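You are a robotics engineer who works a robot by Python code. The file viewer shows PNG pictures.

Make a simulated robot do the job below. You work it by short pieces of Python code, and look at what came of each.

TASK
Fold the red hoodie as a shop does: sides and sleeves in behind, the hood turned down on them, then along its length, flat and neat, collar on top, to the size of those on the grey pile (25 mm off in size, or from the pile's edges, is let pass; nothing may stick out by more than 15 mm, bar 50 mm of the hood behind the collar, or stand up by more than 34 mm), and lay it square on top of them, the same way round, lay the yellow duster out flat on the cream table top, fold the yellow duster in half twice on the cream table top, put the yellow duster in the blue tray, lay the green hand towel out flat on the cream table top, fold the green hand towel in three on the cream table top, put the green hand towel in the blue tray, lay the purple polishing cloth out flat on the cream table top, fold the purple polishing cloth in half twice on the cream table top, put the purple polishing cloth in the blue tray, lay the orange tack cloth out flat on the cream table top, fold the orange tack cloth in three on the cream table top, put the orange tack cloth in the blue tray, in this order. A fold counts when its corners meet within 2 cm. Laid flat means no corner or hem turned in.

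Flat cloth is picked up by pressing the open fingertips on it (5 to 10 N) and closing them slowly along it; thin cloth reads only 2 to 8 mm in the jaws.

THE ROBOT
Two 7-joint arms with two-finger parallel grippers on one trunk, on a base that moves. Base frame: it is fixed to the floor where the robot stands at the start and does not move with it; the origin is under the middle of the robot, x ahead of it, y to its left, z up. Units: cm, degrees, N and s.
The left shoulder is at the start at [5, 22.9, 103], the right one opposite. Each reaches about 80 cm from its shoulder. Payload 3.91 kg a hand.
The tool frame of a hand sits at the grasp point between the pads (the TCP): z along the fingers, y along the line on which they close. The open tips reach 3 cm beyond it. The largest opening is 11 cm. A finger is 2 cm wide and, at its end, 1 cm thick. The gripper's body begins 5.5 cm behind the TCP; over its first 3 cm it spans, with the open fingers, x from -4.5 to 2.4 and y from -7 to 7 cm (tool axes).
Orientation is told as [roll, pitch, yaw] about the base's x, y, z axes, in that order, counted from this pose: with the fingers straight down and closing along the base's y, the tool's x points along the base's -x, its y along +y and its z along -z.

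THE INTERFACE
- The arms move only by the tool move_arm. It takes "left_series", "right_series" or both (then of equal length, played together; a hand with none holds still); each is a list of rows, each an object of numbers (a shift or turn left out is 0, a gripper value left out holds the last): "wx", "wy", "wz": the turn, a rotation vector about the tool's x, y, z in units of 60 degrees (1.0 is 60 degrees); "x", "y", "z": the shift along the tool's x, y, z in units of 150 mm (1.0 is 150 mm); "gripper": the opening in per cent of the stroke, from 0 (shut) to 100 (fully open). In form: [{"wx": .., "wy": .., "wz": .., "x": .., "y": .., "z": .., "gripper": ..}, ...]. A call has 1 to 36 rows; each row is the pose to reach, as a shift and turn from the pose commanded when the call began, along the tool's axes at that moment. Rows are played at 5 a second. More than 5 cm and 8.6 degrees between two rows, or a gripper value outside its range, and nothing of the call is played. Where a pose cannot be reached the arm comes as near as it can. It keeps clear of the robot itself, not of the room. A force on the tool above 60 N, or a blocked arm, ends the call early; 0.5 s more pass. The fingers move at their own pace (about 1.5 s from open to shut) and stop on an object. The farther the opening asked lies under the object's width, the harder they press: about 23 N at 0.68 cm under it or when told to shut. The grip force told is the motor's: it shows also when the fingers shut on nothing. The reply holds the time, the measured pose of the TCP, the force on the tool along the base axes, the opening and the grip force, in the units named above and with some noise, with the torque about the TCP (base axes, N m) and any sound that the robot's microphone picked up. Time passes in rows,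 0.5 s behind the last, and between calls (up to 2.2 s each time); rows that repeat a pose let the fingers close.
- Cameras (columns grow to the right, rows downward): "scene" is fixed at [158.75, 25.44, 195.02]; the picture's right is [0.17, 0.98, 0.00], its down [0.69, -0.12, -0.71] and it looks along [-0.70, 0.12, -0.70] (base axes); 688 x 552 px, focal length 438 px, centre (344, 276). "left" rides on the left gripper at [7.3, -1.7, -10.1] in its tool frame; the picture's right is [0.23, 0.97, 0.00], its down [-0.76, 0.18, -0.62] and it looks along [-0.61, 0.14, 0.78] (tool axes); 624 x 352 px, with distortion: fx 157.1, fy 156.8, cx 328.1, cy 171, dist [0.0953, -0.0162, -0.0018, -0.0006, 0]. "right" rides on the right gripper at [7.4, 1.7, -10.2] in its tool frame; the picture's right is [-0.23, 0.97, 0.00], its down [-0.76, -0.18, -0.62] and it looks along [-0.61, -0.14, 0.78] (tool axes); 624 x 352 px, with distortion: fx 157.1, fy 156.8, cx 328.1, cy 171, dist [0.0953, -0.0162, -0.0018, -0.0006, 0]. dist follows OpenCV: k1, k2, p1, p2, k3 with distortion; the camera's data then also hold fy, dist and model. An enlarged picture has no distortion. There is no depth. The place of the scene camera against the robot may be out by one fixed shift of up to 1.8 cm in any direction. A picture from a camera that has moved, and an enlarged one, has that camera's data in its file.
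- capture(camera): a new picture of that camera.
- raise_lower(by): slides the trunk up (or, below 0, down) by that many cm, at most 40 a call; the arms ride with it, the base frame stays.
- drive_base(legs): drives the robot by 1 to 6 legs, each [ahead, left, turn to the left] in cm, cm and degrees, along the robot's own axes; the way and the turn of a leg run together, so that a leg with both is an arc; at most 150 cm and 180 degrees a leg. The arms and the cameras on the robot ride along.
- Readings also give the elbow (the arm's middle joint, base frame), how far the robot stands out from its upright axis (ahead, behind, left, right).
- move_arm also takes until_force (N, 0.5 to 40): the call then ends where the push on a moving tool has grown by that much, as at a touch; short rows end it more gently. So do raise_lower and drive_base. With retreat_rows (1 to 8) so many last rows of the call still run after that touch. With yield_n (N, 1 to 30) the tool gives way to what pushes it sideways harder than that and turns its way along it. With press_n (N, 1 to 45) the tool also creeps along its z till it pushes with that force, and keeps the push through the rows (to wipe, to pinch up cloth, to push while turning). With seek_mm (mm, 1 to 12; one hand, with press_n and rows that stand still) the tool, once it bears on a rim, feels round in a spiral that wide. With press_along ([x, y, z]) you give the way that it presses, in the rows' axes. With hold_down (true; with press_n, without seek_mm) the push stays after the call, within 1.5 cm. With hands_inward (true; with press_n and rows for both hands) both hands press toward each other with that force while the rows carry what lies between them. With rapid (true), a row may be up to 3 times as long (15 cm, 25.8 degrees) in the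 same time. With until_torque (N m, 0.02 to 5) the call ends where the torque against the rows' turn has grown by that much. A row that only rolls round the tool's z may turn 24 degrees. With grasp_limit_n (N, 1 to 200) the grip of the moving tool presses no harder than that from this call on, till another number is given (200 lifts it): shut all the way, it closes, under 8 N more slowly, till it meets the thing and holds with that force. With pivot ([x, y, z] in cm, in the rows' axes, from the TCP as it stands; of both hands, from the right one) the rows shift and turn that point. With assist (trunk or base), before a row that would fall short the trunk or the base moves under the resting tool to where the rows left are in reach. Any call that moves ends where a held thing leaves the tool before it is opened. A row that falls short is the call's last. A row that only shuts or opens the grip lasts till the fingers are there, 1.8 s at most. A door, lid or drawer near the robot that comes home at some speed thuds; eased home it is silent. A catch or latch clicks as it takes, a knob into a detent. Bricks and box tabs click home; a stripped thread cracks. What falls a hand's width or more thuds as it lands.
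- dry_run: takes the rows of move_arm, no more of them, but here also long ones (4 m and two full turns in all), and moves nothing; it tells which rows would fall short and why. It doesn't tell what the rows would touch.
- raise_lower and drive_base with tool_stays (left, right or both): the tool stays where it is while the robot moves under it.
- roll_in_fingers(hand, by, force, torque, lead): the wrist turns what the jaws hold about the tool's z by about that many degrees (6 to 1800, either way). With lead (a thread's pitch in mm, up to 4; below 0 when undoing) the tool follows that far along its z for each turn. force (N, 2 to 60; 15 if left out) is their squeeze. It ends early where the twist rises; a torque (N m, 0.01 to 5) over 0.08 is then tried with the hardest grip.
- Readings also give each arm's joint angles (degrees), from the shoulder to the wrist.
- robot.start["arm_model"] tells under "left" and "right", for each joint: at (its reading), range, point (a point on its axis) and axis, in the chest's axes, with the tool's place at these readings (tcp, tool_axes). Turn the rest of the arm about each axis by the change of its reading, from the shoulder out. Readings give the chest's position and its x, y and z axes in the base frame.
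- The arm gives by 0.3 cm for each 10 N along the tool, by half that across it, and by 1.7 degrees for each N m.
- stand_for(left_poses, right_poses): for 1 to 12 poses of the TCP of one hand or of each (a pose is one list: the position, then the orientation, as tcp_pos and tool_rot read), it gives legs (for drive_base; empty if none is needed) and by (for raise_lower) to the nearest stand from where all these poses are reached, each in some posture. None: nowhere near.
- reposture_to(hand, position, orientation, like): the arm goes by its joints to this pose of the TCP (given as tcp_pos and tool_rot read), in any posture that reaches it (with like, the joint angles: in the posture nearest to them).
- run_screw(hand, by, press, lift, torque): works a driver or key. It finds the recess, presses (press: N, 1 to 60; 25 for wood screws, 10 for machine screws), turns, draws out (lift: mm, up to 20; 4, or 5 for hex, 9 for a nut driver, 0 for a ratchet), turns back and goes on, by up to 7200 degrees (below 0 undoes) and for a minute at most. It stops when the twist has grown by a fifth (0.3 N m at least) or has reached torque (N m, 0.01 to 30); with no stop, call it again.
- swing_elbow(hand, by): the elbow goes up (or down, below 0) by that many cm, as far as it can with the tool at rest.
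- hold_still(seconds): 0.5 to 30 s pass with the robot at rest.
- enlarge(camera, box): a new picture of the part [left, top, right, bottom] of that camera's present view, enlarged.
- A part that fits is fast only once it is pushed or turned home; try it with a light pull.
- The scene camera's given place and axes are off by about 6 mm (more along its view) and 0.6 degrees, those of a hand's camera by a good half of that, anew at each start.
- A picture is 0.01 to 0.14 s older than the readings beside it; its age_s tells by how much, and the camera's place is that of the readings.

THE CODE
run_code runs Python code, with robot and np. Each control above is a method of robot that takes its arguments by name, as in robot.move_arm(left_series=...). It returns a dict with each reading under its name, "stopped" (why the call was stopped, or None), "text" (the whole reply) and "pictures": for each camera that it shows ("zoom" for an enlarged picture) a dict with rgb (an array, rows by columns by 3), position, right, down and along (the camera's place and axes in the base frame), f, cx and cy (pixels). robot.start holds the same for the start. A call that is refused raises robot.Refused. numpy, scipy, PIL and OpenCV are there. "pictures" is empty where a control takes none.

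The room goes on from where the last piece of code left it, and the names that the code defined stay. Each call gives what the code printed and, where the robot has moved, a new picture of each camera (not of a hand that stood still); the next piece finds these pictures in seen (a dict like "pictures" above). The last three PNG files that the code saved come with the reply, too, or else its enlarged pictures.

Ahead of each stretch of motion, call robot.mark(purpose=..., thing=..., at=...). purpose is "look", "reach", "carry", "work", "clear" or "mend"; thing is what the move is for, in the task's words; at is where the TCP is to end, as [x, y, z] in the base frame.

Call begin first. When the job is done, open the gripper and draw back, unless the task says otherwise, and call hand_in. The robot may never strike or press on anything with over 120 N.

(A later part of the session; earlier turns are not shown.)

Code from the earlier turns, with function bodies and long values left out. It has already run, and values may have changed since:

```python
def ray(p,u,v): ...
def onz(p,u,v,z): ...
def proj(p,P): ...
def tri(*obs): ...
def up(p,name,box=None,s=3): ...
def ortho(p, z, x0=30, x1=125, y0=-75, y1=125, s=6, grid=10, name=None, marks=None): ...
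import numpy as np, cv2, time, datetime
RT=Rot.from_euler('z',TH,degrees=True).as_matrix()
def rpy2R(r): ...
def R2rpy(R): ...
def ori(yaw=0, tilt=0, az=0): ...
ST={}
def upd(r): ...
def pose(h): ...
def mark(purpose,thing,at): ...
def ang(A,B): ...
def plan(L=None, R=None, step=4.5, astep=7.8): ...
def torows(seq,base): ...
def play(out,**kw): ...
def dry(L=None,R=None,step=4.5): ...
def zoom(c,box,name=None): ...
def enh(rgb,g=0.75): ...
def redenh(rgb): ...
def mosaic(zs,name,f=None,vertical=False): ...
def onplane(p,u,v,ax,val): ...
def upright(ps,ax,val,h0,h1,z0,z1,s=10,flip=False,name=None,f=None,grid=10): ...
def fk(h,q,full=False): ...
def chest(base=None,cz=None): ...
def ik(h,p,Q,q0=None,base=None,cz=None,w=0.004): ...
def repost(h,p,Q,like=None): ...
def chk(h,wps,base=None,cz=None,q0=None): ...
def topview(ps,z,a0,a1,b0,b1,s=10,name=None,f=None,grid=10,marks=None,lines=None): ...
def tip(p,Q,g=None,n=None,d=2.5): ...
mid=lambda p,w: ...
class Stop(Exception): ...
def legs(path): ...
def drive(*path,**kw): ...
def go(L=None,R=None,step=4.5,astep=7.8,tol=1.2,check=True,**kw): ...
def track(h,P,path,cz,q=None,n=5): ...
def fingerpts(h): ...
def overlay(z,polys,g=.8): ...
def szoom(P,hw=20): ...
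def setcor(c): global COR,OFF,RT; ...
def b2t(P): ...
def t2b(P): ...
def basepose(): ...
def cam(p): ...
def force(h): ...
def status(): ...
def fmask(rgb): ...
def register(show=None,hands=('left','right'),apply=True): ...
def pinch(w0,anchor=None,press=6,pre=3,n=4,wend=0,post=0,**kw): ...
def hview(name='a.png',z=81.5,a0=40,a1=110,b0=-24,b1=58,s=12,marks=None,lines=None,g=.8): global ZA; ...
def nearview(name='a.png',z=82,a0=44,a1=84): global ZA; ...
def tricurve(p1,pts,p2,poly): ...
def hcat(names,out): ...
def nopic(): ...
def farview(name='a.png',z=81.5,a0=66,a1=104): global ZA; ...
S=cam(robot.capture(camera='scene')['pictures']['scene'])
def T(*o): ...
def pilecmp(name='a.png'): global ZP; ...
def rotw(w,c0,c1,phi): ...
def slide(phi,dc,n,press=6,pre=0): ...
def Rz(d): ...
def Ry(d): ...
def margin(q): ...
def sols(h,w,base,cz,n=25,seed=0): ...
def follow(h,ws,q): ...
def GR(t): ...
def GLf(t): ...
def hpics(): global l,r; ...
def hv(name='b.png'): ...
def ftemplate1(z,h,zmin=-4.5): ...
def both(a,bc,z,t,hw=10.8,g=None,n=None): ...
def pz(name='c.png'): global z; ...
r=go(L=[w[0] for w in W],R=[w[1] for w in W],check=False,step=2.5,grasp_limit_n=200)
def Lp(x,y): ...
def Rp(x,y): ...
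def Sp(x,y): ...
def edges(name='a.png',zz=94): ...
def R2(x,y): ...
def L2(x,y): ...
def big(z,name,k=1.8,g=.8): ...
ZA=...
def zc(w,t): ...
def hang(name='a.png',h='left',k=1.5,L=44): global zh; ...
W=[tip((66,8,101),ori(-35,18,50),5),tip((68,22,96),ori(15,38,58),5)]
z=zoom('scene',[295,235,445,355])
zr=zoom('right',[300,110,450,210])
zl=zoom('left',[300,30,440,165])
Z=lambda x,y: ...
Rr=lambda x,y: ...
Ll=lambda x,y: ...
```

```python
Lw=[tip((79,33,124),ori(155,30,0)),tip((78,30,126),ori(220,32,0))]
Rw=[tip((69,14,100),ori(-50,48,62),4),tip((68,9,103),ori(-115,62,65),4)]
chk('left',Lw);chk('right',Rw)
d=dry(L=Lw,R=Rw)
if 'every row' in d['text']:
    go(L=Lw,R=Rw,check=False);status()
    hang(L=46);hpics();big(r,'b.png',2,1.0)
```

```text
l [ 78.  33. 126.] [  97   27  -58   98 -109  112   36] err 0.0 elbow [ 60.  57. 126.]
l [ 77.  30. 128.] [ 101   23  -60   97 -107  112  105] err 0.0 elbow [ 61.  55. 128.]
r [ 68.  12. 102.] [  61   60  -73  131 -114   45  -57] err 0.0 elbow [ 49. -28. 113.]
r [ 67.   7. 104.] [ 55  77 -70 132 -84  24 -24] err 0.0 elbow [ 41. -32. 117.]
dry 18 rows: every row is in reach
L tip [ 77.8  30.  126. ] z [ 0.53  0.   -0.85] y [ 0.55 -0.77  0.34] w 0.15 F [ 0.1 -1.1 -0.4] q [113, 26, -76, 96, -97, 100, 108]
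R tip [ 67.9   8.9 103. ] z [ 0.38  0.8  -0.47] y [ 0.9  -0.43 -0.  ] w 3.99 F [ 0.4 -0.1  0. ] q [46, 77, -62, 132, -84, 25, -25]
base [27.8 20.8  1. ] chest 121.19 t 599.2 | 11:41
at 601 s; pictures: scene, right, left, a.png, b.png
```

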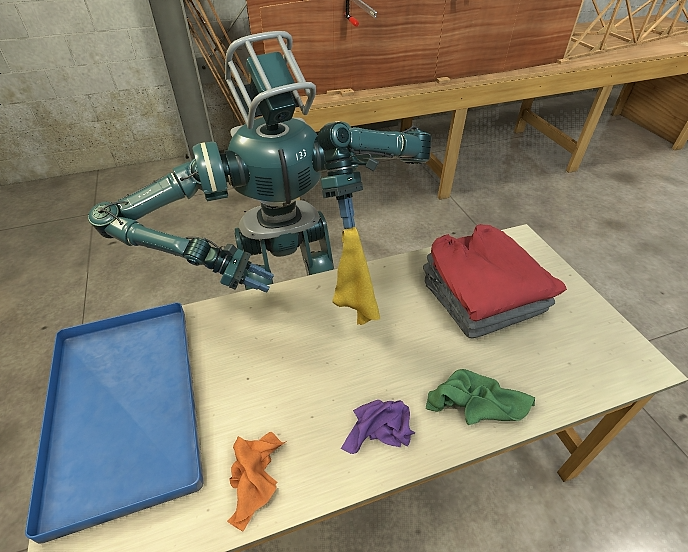

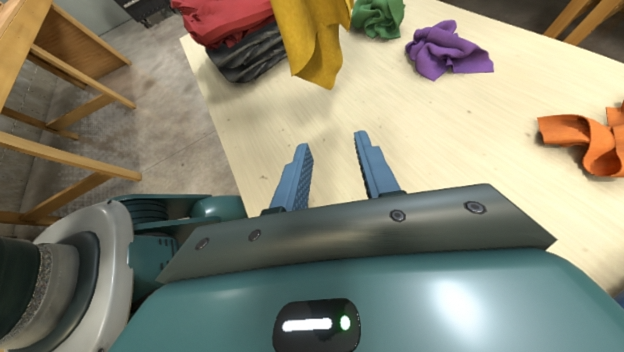

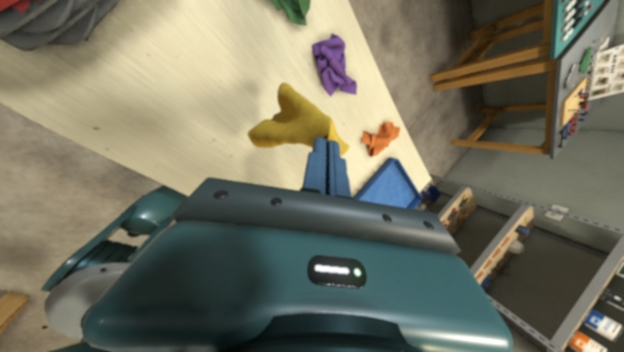

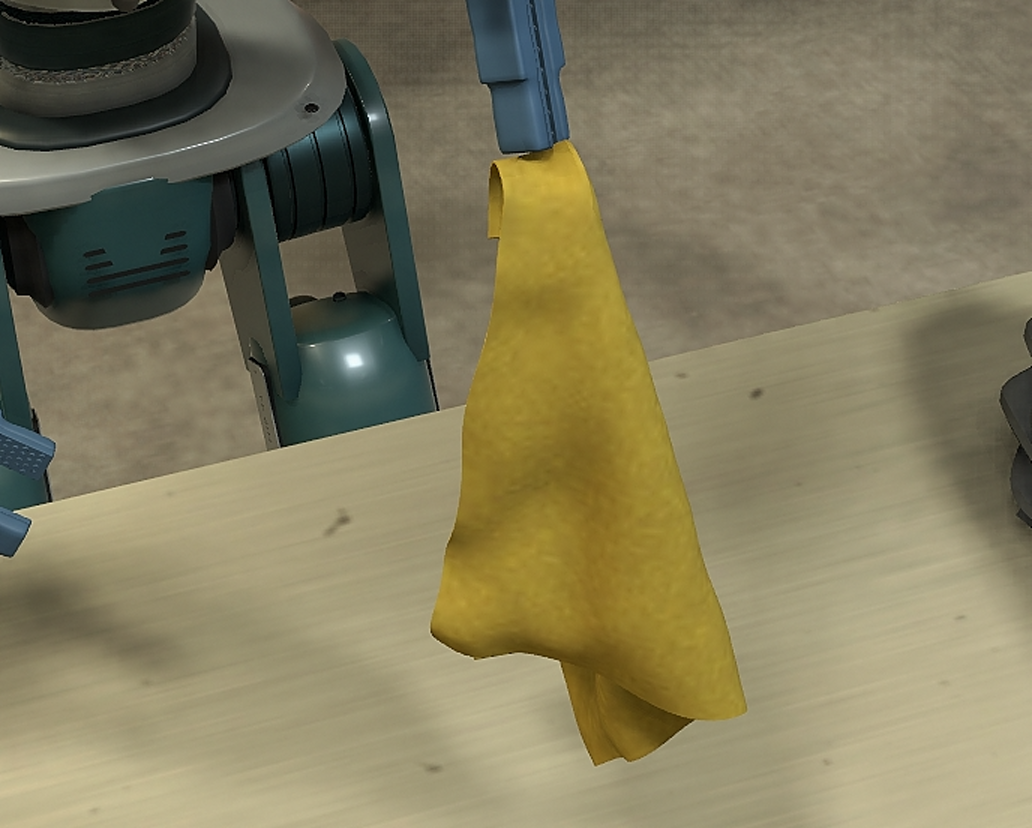

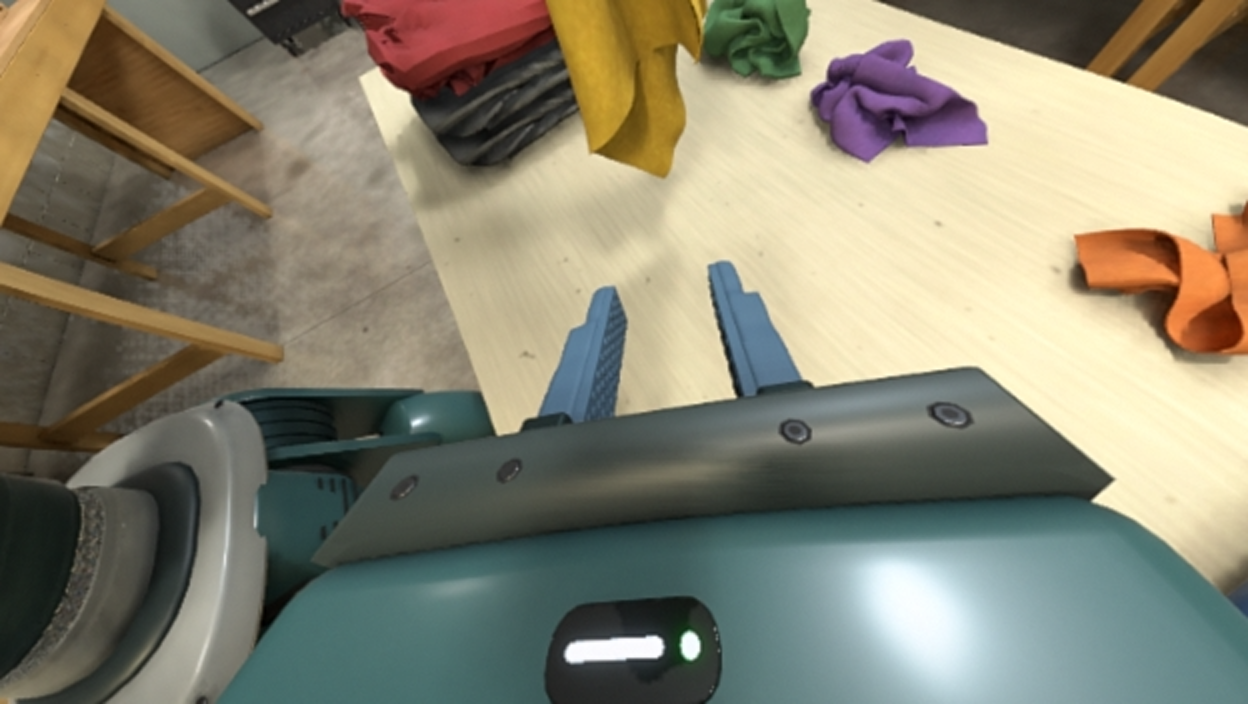

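```python
upd(robot.hold_still(seconds=1.0))
zr=zoom('right',[250,0,400,100]);big(zr,'b.png',1.9,1.1)
zl=zoom('left',[235,70,365,165]);big(zl,'c.png',1.6,1.1)
z=zoom('scene',[318,270,393,330]);big(z,'a.png',1.5,1.1)
```

```text
at 603 s; pictures: scene, b.png, c.png, a.png
```

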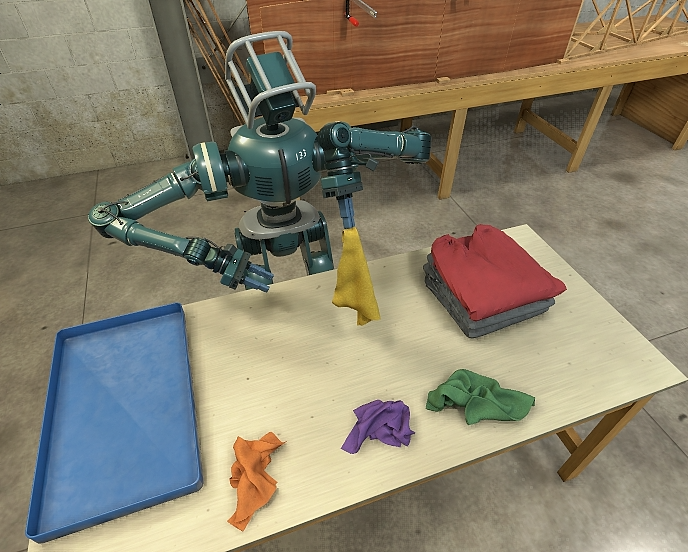

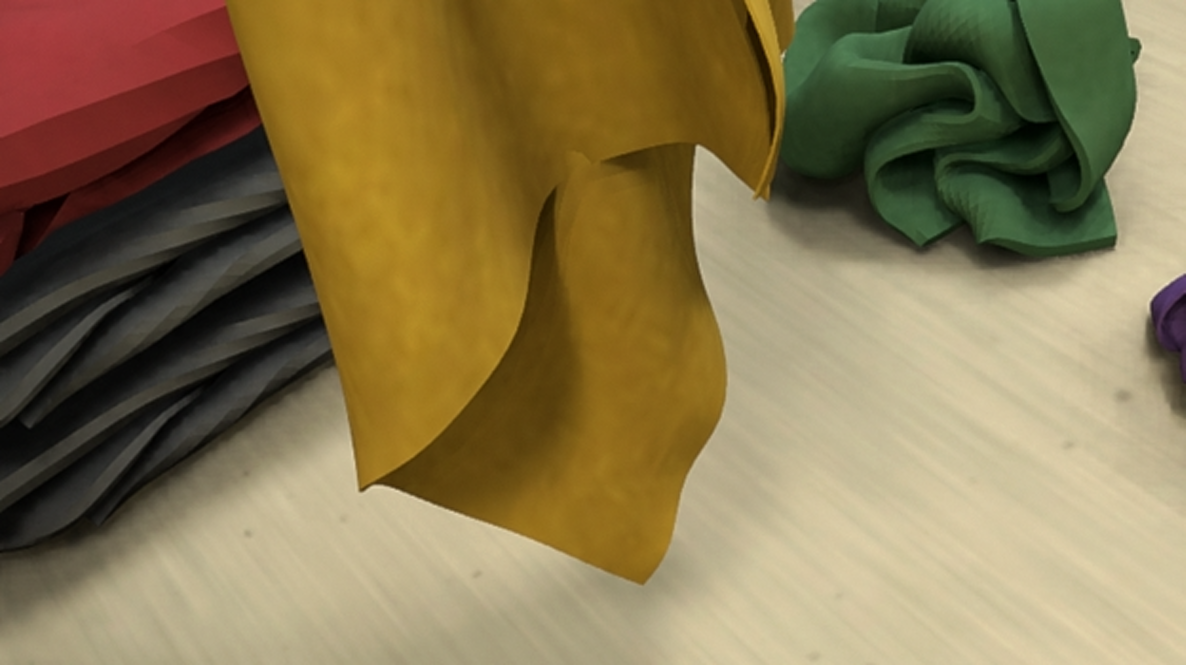

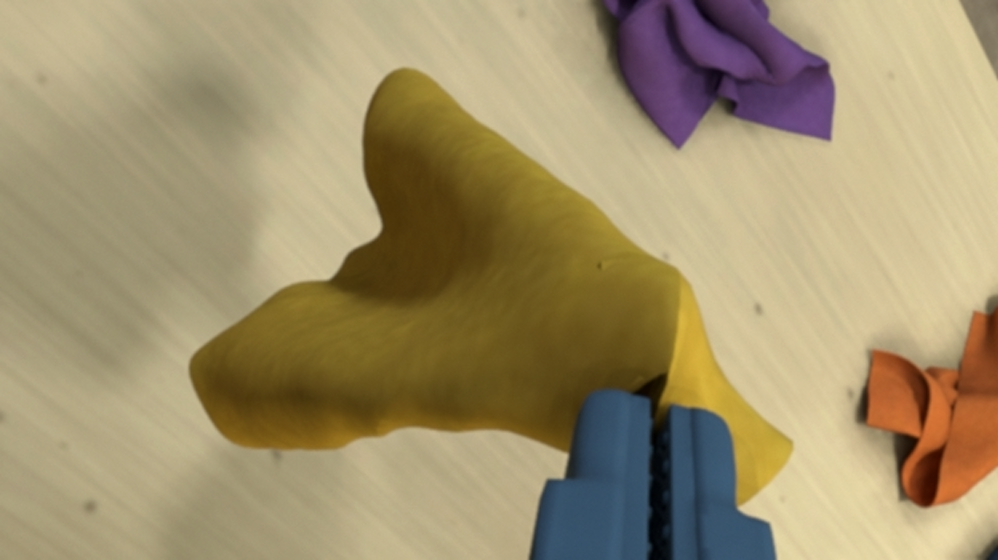

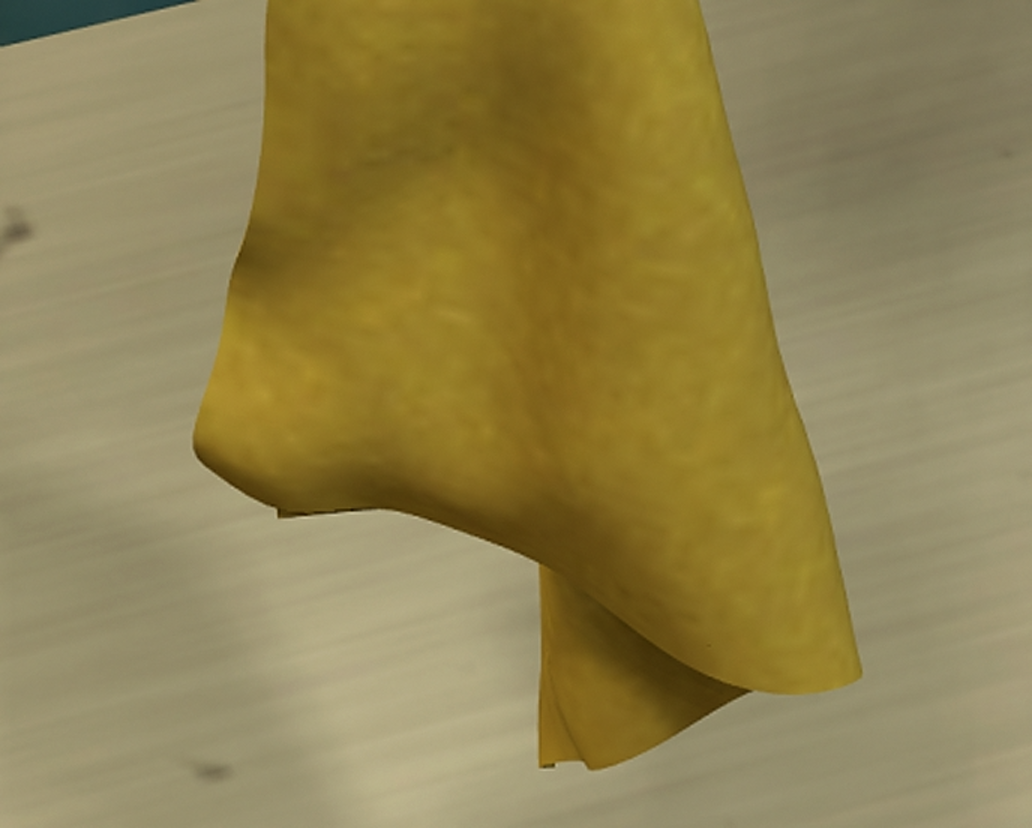

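```python
mark('work','yellow duster: draw it out on the table',[76,50,92])
Lw=[tip((79,22,121),ori(215,28,0)),tip((79,26,114),ori(210,24,0)),tip((78,38,101),ori(200,15,0)),tip((76,50,90),ori(190,8,0))]
Rw=[tip((69,2,103),ori(-100,40,65),4),tip((70,2,103),ori(-80,25,65),4),tip((72,6,102),ori(-50,12,65),4),tip((72,10,101),ori(-20,5,65),4)]
go(L=Lw,R=Rw,step=3.5);status()
def wv(name='a.png',a0=48,a1=100,b0=-10,b1=62,s=16,zz=80.5,marks=None,lines=None,g=1.0,grid=5):
    global ZA
    c=np.array([proj(S,[a,b,zz]) for a in(a0,a1) for b in(b0,b1)]);u0,v0=c.min(0);u1,v1=c.max(0)
    def bx(u0,v0,u1,v1):
        w=max(u1-u0,(v1-v0)*1.246);h=w/1.246;u=(u0+u1)/2;v=(v0+v1)/2
        return [max(u-w/2,0),max(v-h/2,0),min(u+w/2,688),min(v+h/2,552)]
    ZA=[zoom('scene',bx(u0,v0,u1,v1))]
    if u1-u0>170:
        um,vm=(u0+u1)/2,(v0+v1)/2
        ZA+=[zoom('scene',bx(*q)) for q in((u0,v0,um+2,vm+2),(um-2,v0,u1,vm+2),(u0,vm-2,um+2,v1),(um-2,vm-2,u1,v1))]
    return topview(ZA,zz,a0,a1,b0,b1,s=s,name=name,f=lambda x:enh(x,g),marks=marks,lines=lines,grid=grid)
wv(a0=56,a1=98,b0=4,b1=58,s=22);
```

```text
L tip [76. 50. 90.] z [ 0.14 -0.   -0.99] y [ 0.18 -0.98  0.03] w 0.15 F [ 0.6 -0.2  1.3] q [79, 56, -94, 100, -104, 72, 56]
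R tip [ 72.1  10.1 101. ] z [ 0.03  0.08 -1.  ] y [0.33 0.94 0.08] w 3.99 F [-0.8  0.1  0.5] q [78, 37, -74, 107, -97, 96, -91]
base [27.8 20.8  1. ] chest 121.57 t 607.4 | 11:42
at 608 s; pictures: scene, right, left, a.png
```

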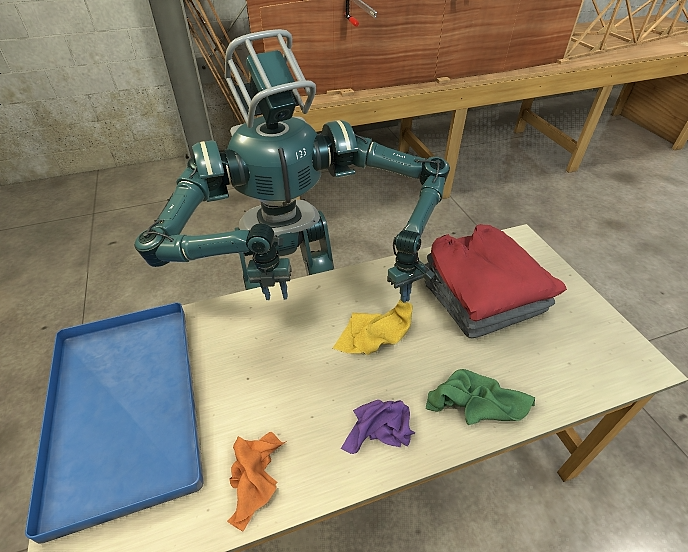

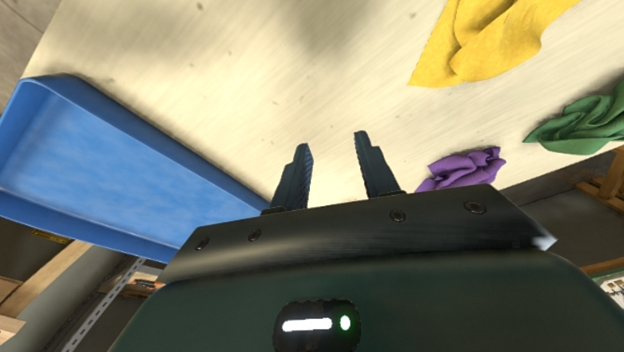

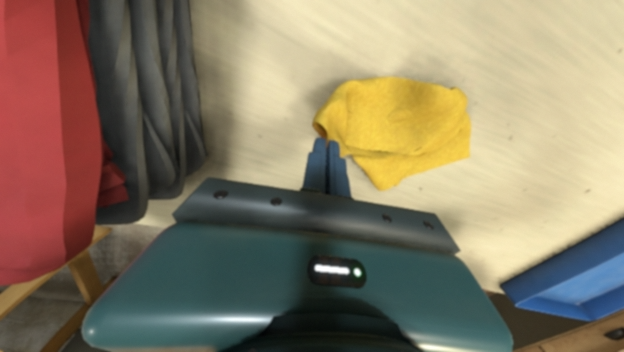

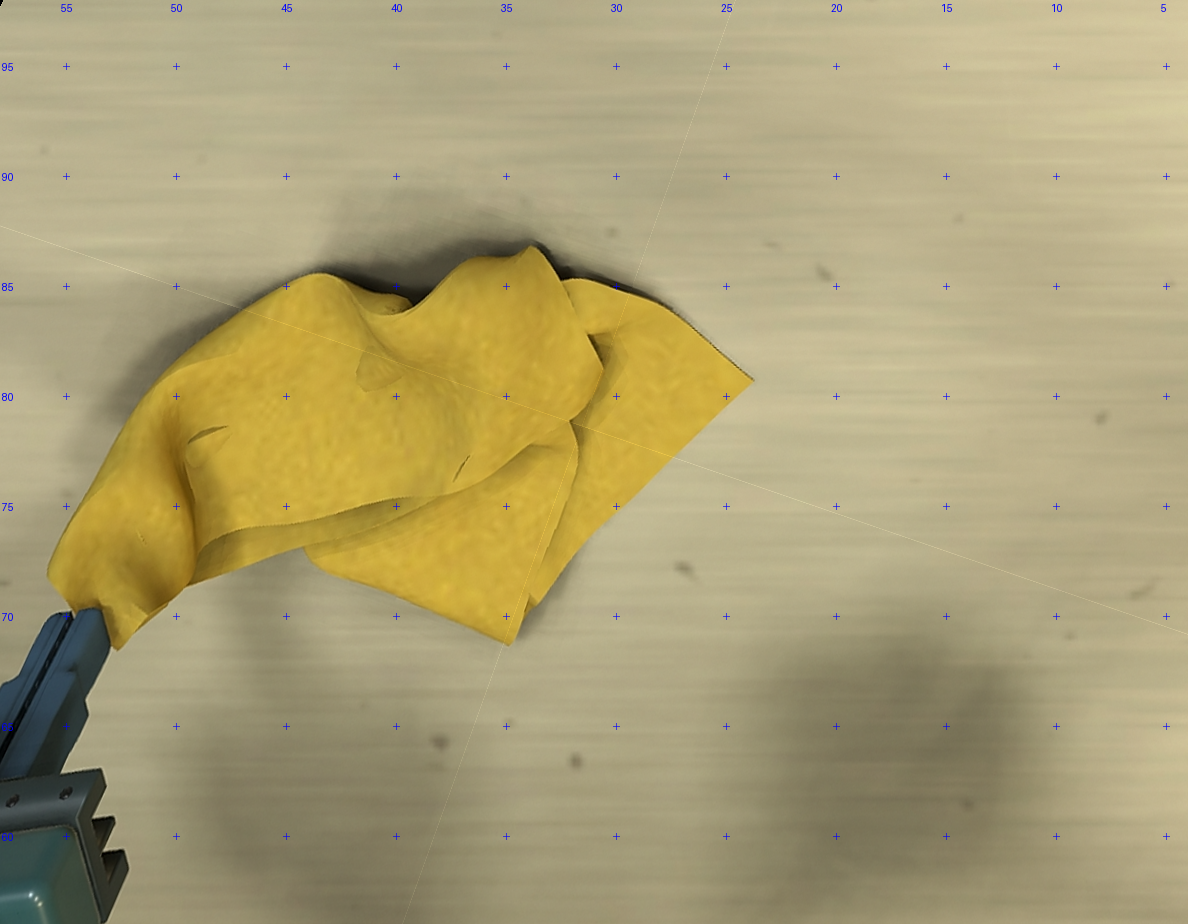

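```python
z=zoom('scene',[328,295,418,367]);big(z,'a.png',1.9,1.1)
zr=zoom('right',[395,0,555,100]);big(zr,'b.png',1.9,1.2)
zl=zoom('left',[305,65,485,200]);big(zl,'c.png',1.8,1.2)
```

```text
at 608 s; pictures: a.png, b.png, c.png
```

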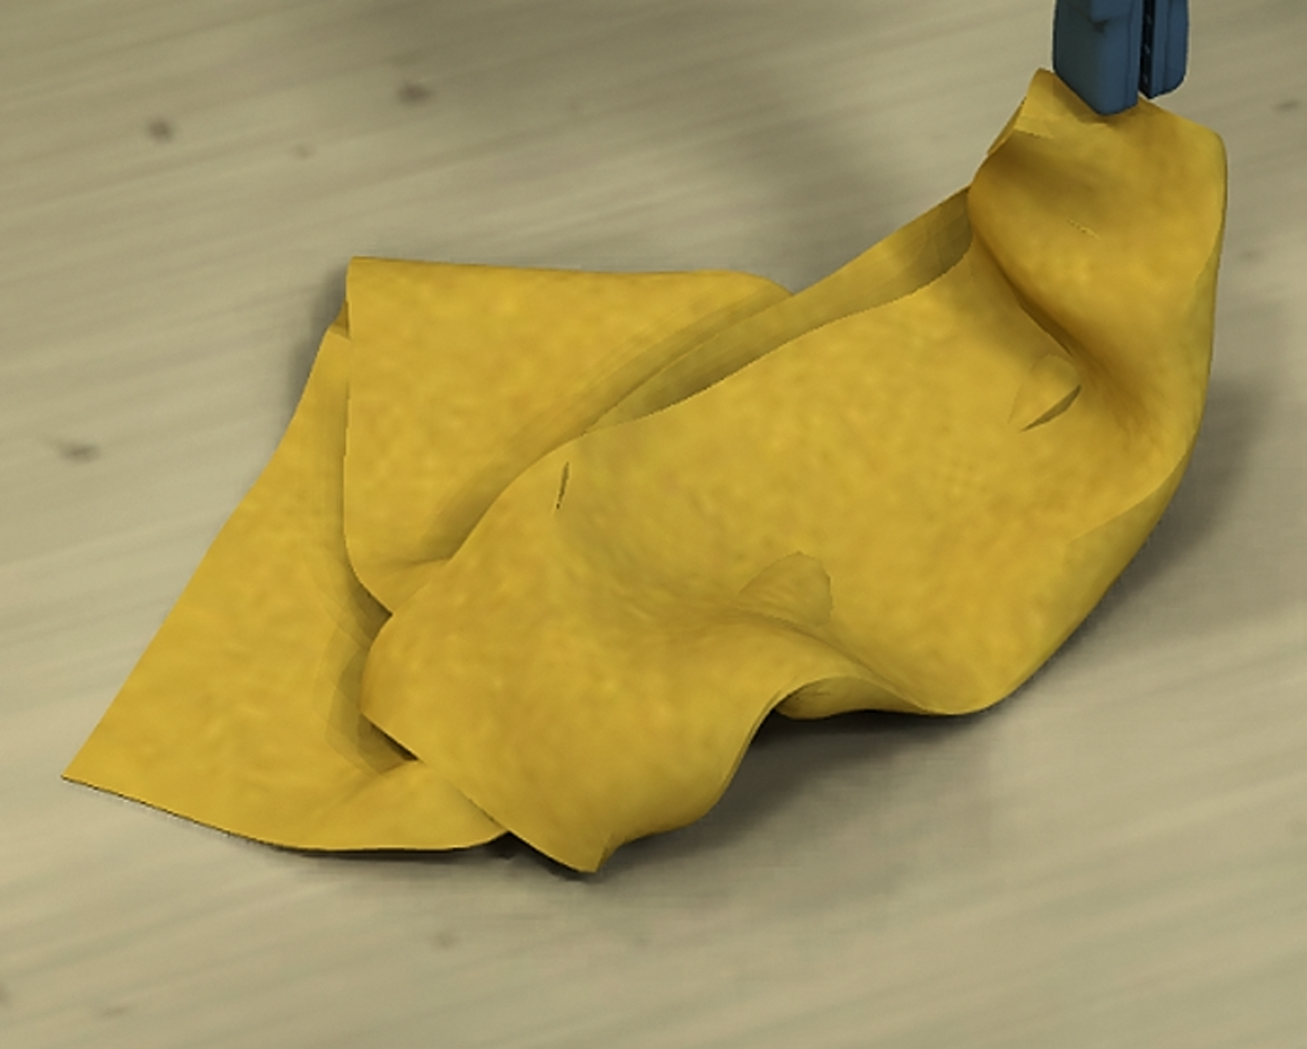

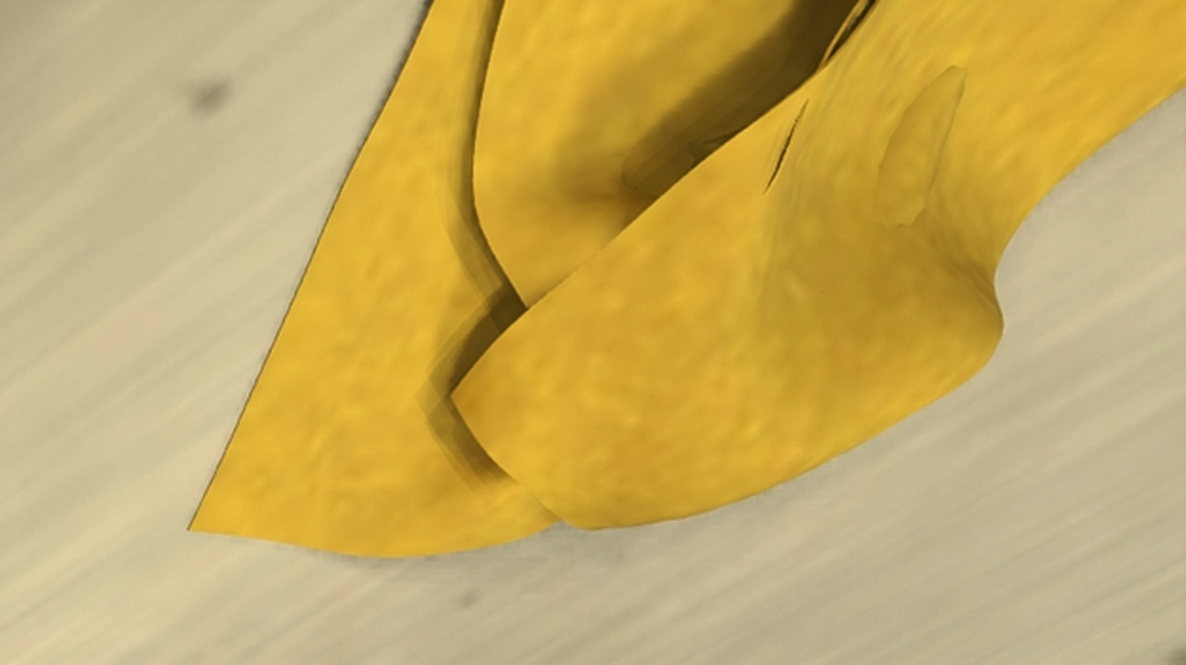

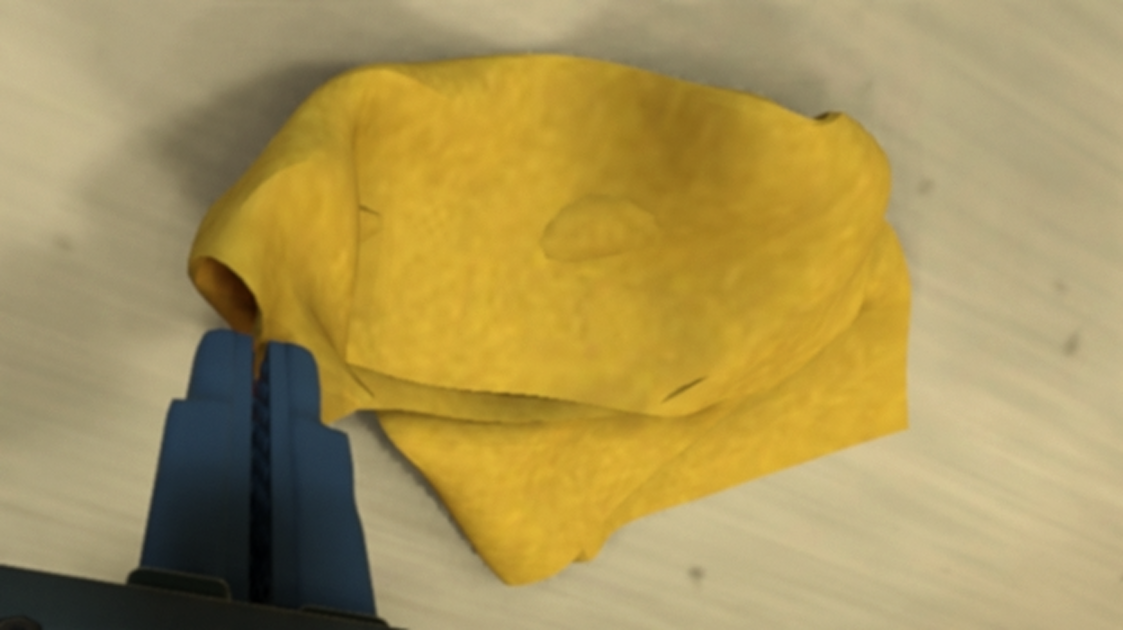

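```python
A=onz(zr,190/1.9,530/1.9,80.25);print(A,onz(z,63/1.9,777/1.9,80.25),onz(zl,907/1.8,428/1.8,80.25))
mark('reach','yellow duster: free corner',[A[0],A[1]+3,83.2])
Q=ori(2)
go(R=[tip((A[0]-1,A[1]+1,90),ori(0,2,65),3),tip((A[0],A[1]+3,85),Q,3)]);status()
hpics();zr=zoom('right',[240,50,420,190]);big(zr,'b.png',1.5,1.1)
topview([zr],80.25,72,90,16,36,s=36,name='a.png',grid=2);
```

```text
[79.8891804  24.78562713 80.25      ] [80.57237139 23.81375159 80.25      ] [79.48925334 25.49641969 80.25      ]
L tip [76.  50.  90.1] z [ 0.14 -0.   -0.99] y [ 0.18 -0.98  0.03] w 0.15 F [ 0.3 -0.6 -0.3] q [79, 56, -94, 100, -104, 72, 56]
R tip [79.8 28.  84.9] z [-0.01  0.01 -1.  ] y [-0.03  1.    0.01] w 2.96 F [-1.2 -0.3 -0.2] q [71, -6, -87, 48, -107, 81, -126]
base [27.8 20.8  1. ] chest 121.57 t 609.7 | 11:43
at 610 s; pictures: scene, right, b.png, a.png
```

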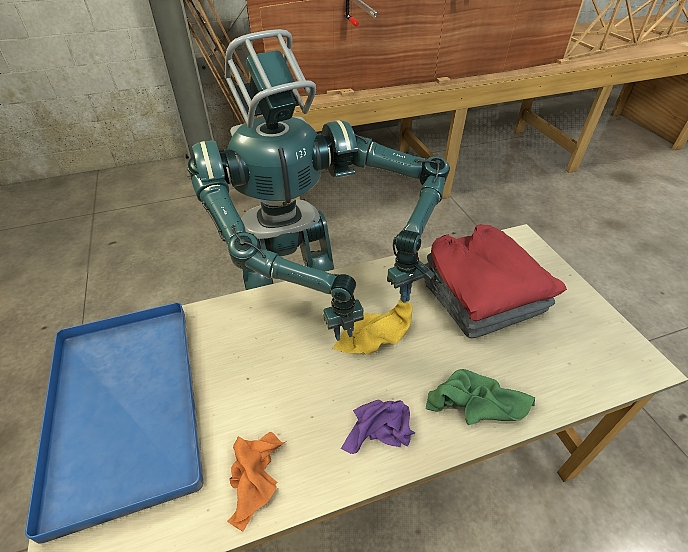

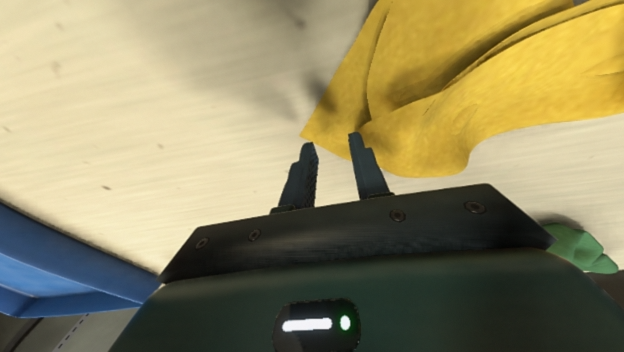

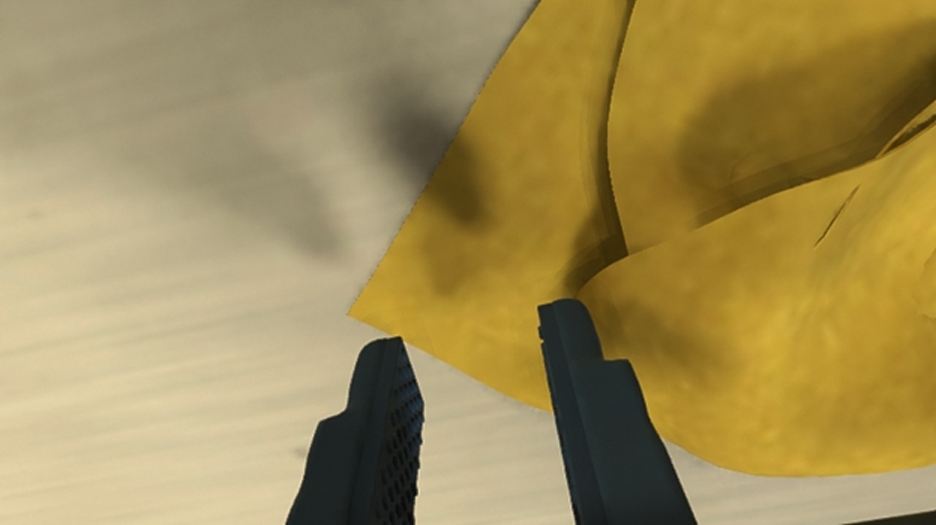

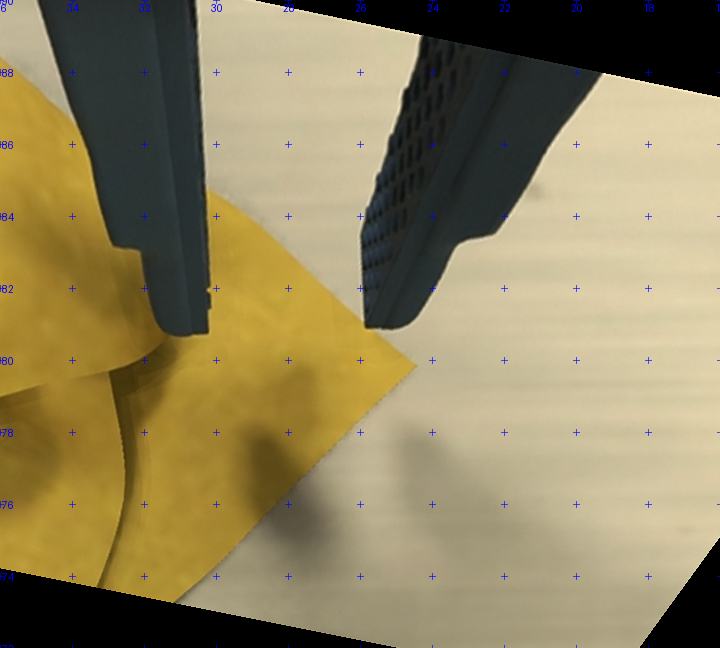

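```python
go(R=[tip((79.8,27.5,80.85),Q,3,2)])
pinch({'right':3},press=7,pre=4,n=5);status()
hpics();zr=zoom('right',[270,90,400,180]);big(zr,'b.png',1.5,1.0)
z=szoom([80,27.5,81],18);big(z,'a.png',1.2,1.0)
```

```text
L tip [76.  50.  90.1] z [ 0.14 -0.   -0.99] y [ 0.18 -0.98  0.03] w 0.15 F [-0.2 -0.1  0.6] q [79, 56, -94, 100, -104, 72, 56]
R tip [79.7 27.4 80.6] z [ 0. -0. -1.] y [-0.04  1.   -0.  ] w 0.01 F [-0.8 -0.8  7.9] q [67, -8, -89, 43, -109, 76, -128]
base [27.8 20.8  1. ] chest 121.57 t 613.5 | 11:43
at 614 s; pictures: scene, right, b.png, a.png
```

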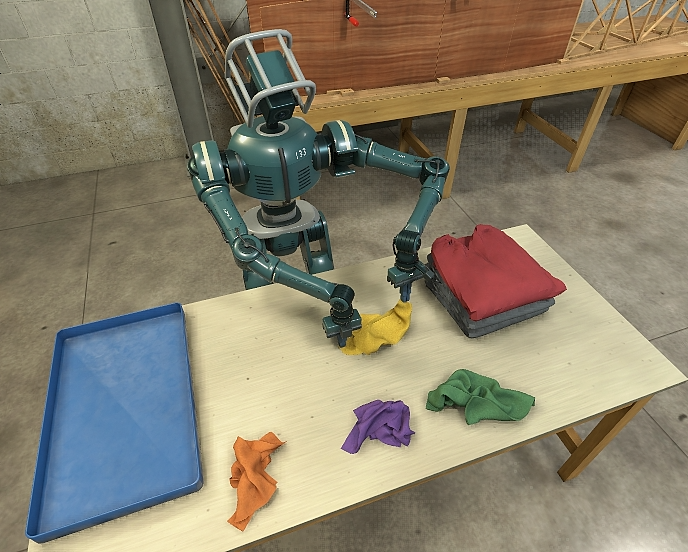

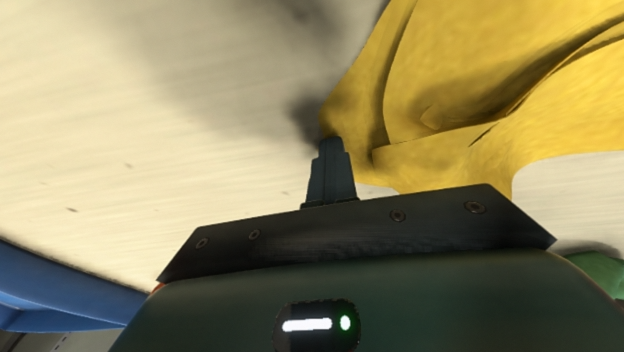

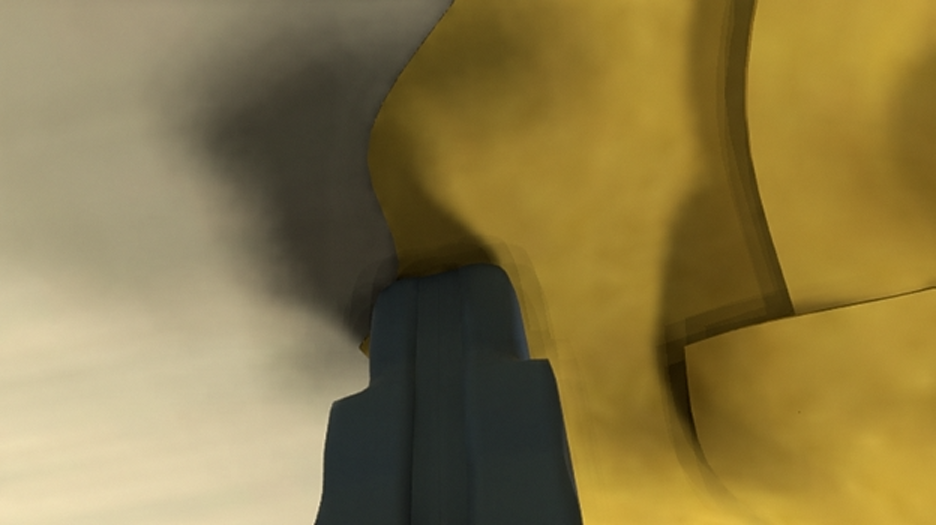

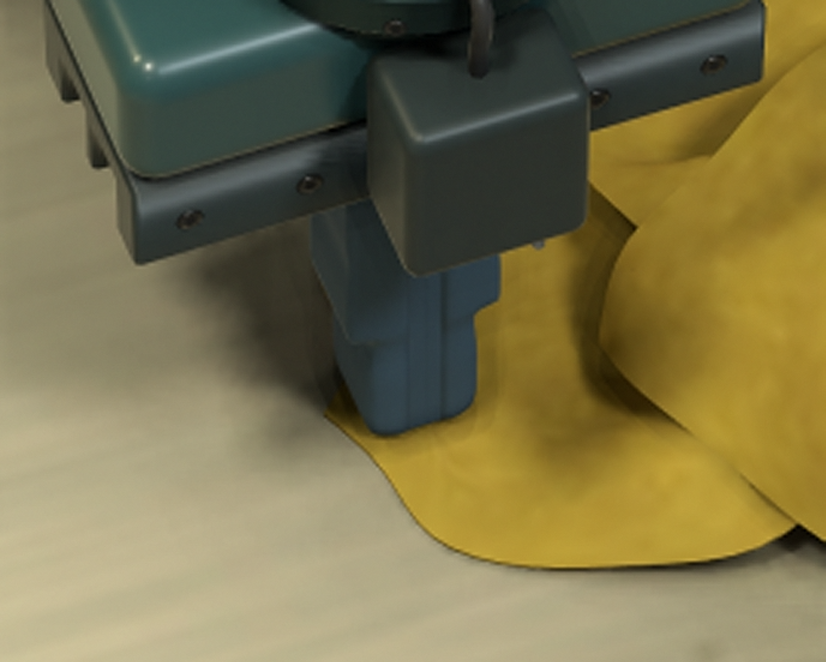

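```python
print(ST['right_moment'])
mark('mend','yellow duster: free corner',[79.8,26.8,83.2])
go(R=[tip((79.8,27.3,82),Q,0,1),tip((79.8,26.5,84),Q,5,2)]);status();M0=np.array(ST['right_moment']);print(M0)
hpics();zr=zoom('right',[240,50,420,190]);big(zr,'b.png',1.5,1.1)
topview([zr],80.25,72,90,16,36,s=36,name='a.png',grid=2);
z=szoom([80,27.5,81],18);big(z,'c.png',1.2,1.0)
```

```text
[-0.01, 0.04, -0.01]
L tip [76.  50.  90.1] z [ 0.14 -0.   -0.99] y [ 0.18 -0.98  0.03] w 0.15 F [-0.5 -0.5 -0.4] q [79, 56, -94, 100, -104, 72, 56]
R tip [79.9 26.4 83.8] z [ 0.01  0.   -1.  ] y [-0.03  1.    0.  ] w 5.03 F [-0.5 -0.4 -0.2] q [70, -4, -88, 50, -107, 80, -125]
base [27.8 20.8  1. ] chest 121.59 t 614.5 | 11:44
[0.   0.03 0.  ]
at 615 s; pictures: scene, right, b.png, a.png, c.png
```

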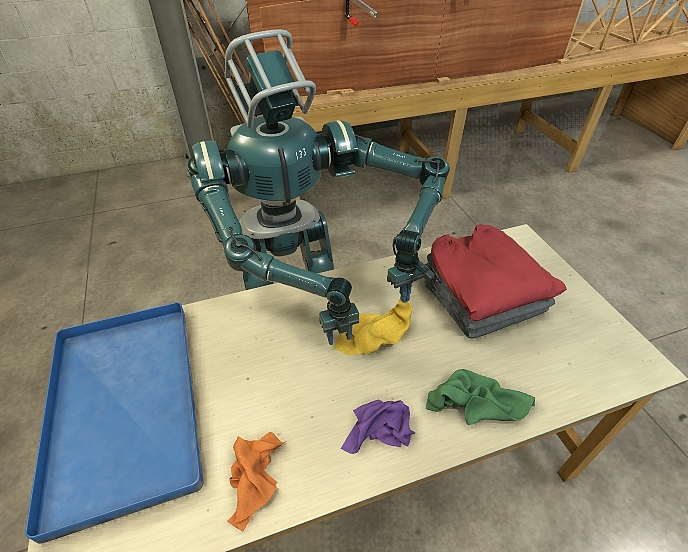

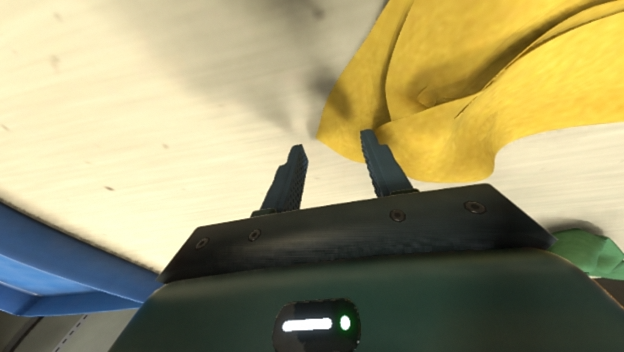

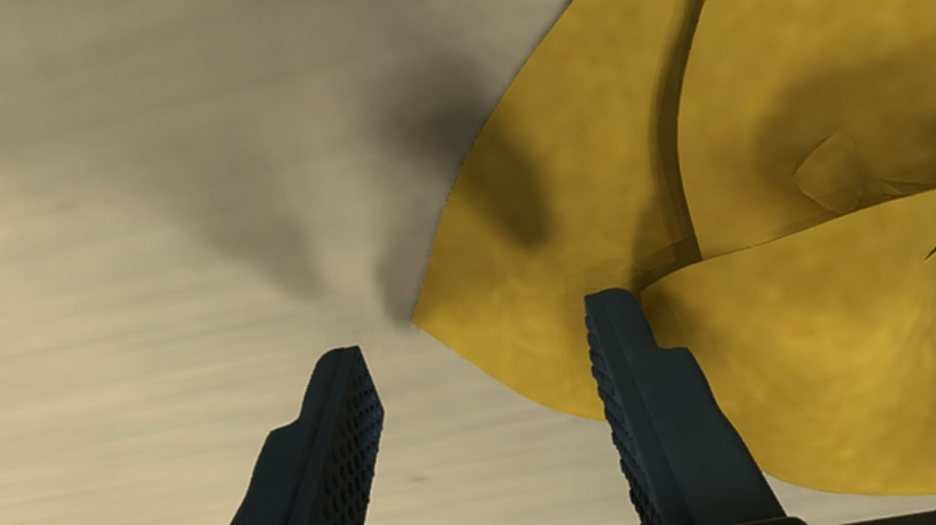

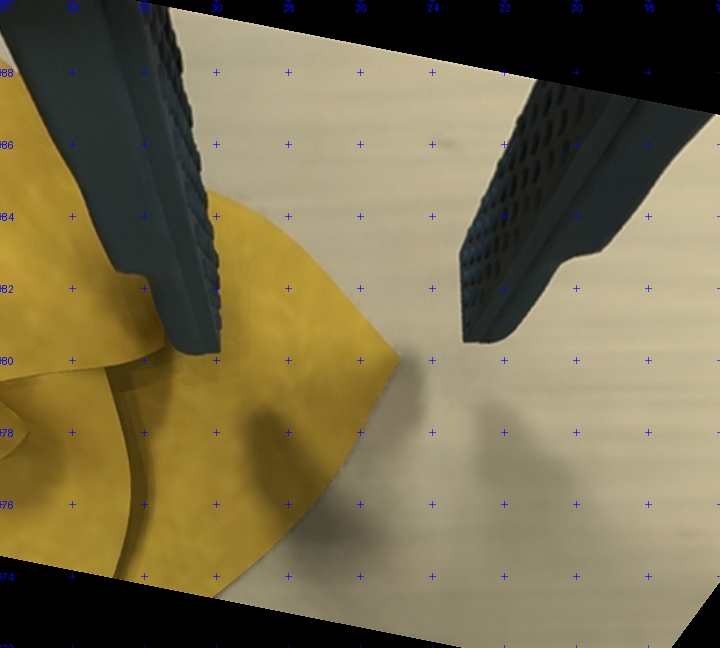

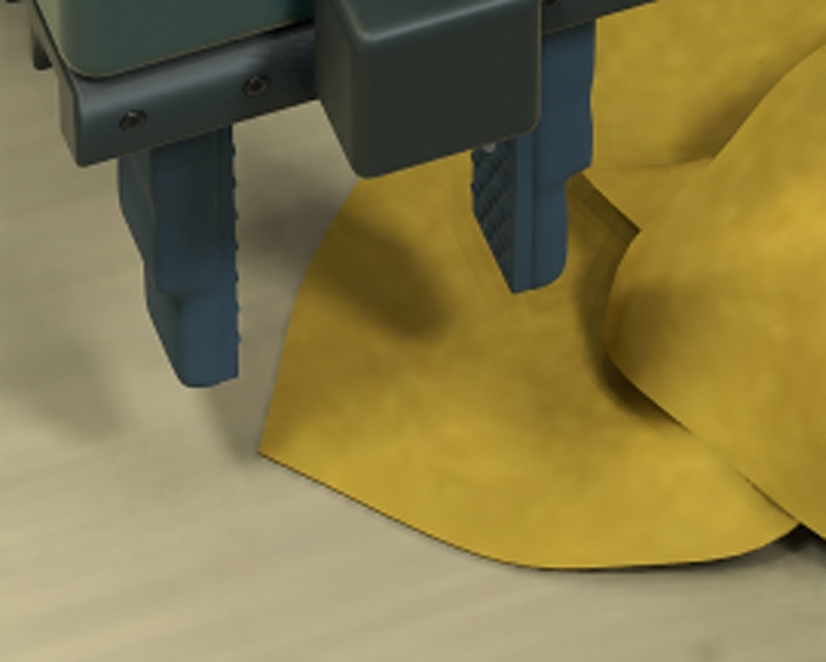

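```python
def mom(h): return np.asarray(ST[h+'_moment'])@RT
Q=ori(2,0.6,90)
go(R=[tip((79.9,26.8,80.8),Q,5,2)])
r=upd(robot.move_arm(right_series=[{}]*4,press_n=7));status();print(mom('right').round(3),pose('right')[1][:,2].round(4))
```

```text
L tip [76.  50.  90.1] z [ 0.14 -0.   -0.99] y [ 0.18 -0.98  0.03] w 0.15 F [-0.3  0.3  0.3] q [79, 56, -94, 100, -104, 72, 56]
R tip [79.9 26.8 80.5] z [-0.    0.01 -1.  ] y [-0.04  1.    0.01] w 4.98 F [-0.2 -2.1  7.2] q [67, -6, -89, 44, -108, 76, -128]
base [27.8 20.8  1. ] chest 121.6 t 616.3 | 11:44
[0.144 0.021 0.02 ] [-5.000e-04  1.400e-02 -9.999e-01]
at 616 s; pictures: scene, right
```

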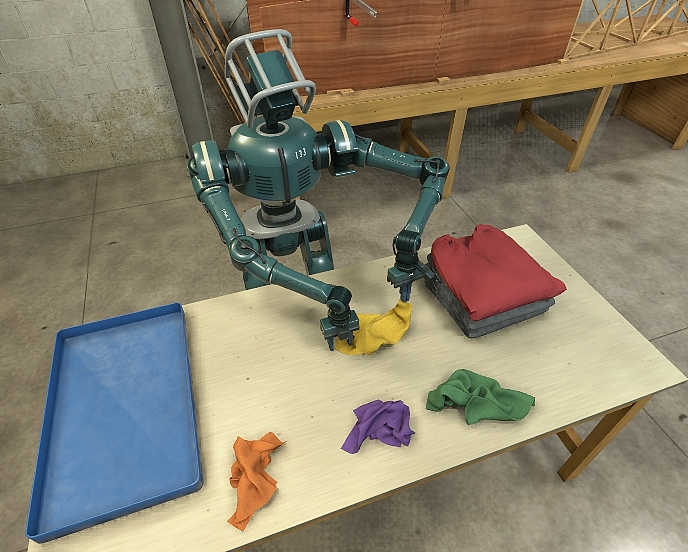

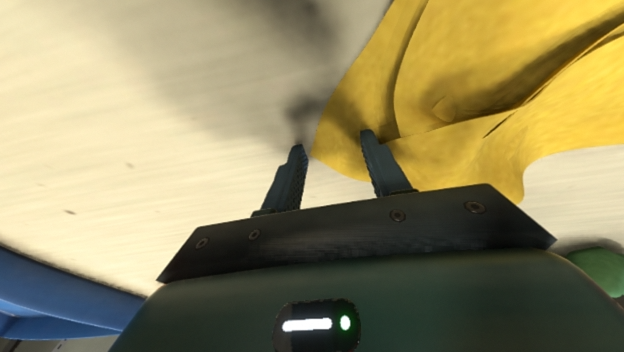

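```python
def share(h):
    p,Q=pose(h);F=force(h);M=mom(h);Fl=Q.T@F;Ml=Q.T@M
    # contact at tool (x,y,0.03): Mx = y*Fz - z*Fy ; My = z*Fx - x*Fz
    y=(Ml[0]+0.03*Fl[1])/Fl[2]*100;x=(0.03*Fl[0]-Ml[1])/Fl[2]*100
    return np.round(Q@[x,y,0],2),round(float(-Fl[2]),1)
print(share('right'))
def lean(h,deg,az,press=7,n=3):
    p,Q=pose(h);ax=np.array([np.sin(np.radians(az)),-np.cos(np.radians(az)),0]);w=Q.T@ax*deg/60
    return upd(robot.move_arm(**{h+'_series':[dict(wx=float(w[0]),wy=float(w[1]),wz=float(w[2]))]*n},press_n=press,pivot=[0,0,3]))
lean('right',1.0,90);status();print(share('right'),pose('right')[1][:,2].round(4))
```

```text
(array([-0.21,  2.82,  0.04]), 7.2)
L tip [76.  50.  90.1] z [ 0.14 -0.   -0.99] y [ 0.18 -0.98  0.03] w 0.15 F [ 0.7  0.2 -0.4] q [79, 56, -94, 100, -104, 72, 56]
R tip [79.9 26.8 80.5] z [-0.    0.02 -1.  ] y [-0.03  1.    0.02] w 5.02 F [ 0.8 -0.6  7.6] q [67, -6, -89, 44, -108, 75, -129]
base [27.8 20.8  1. ] chest 121.6 t 617.1 | 11:45
(array([ 0.34, -2.69, -0.06]), 7.6) [-7.000e-04  2.090e-02 -9.998e-01]
at 617 s; pictures: scene
```

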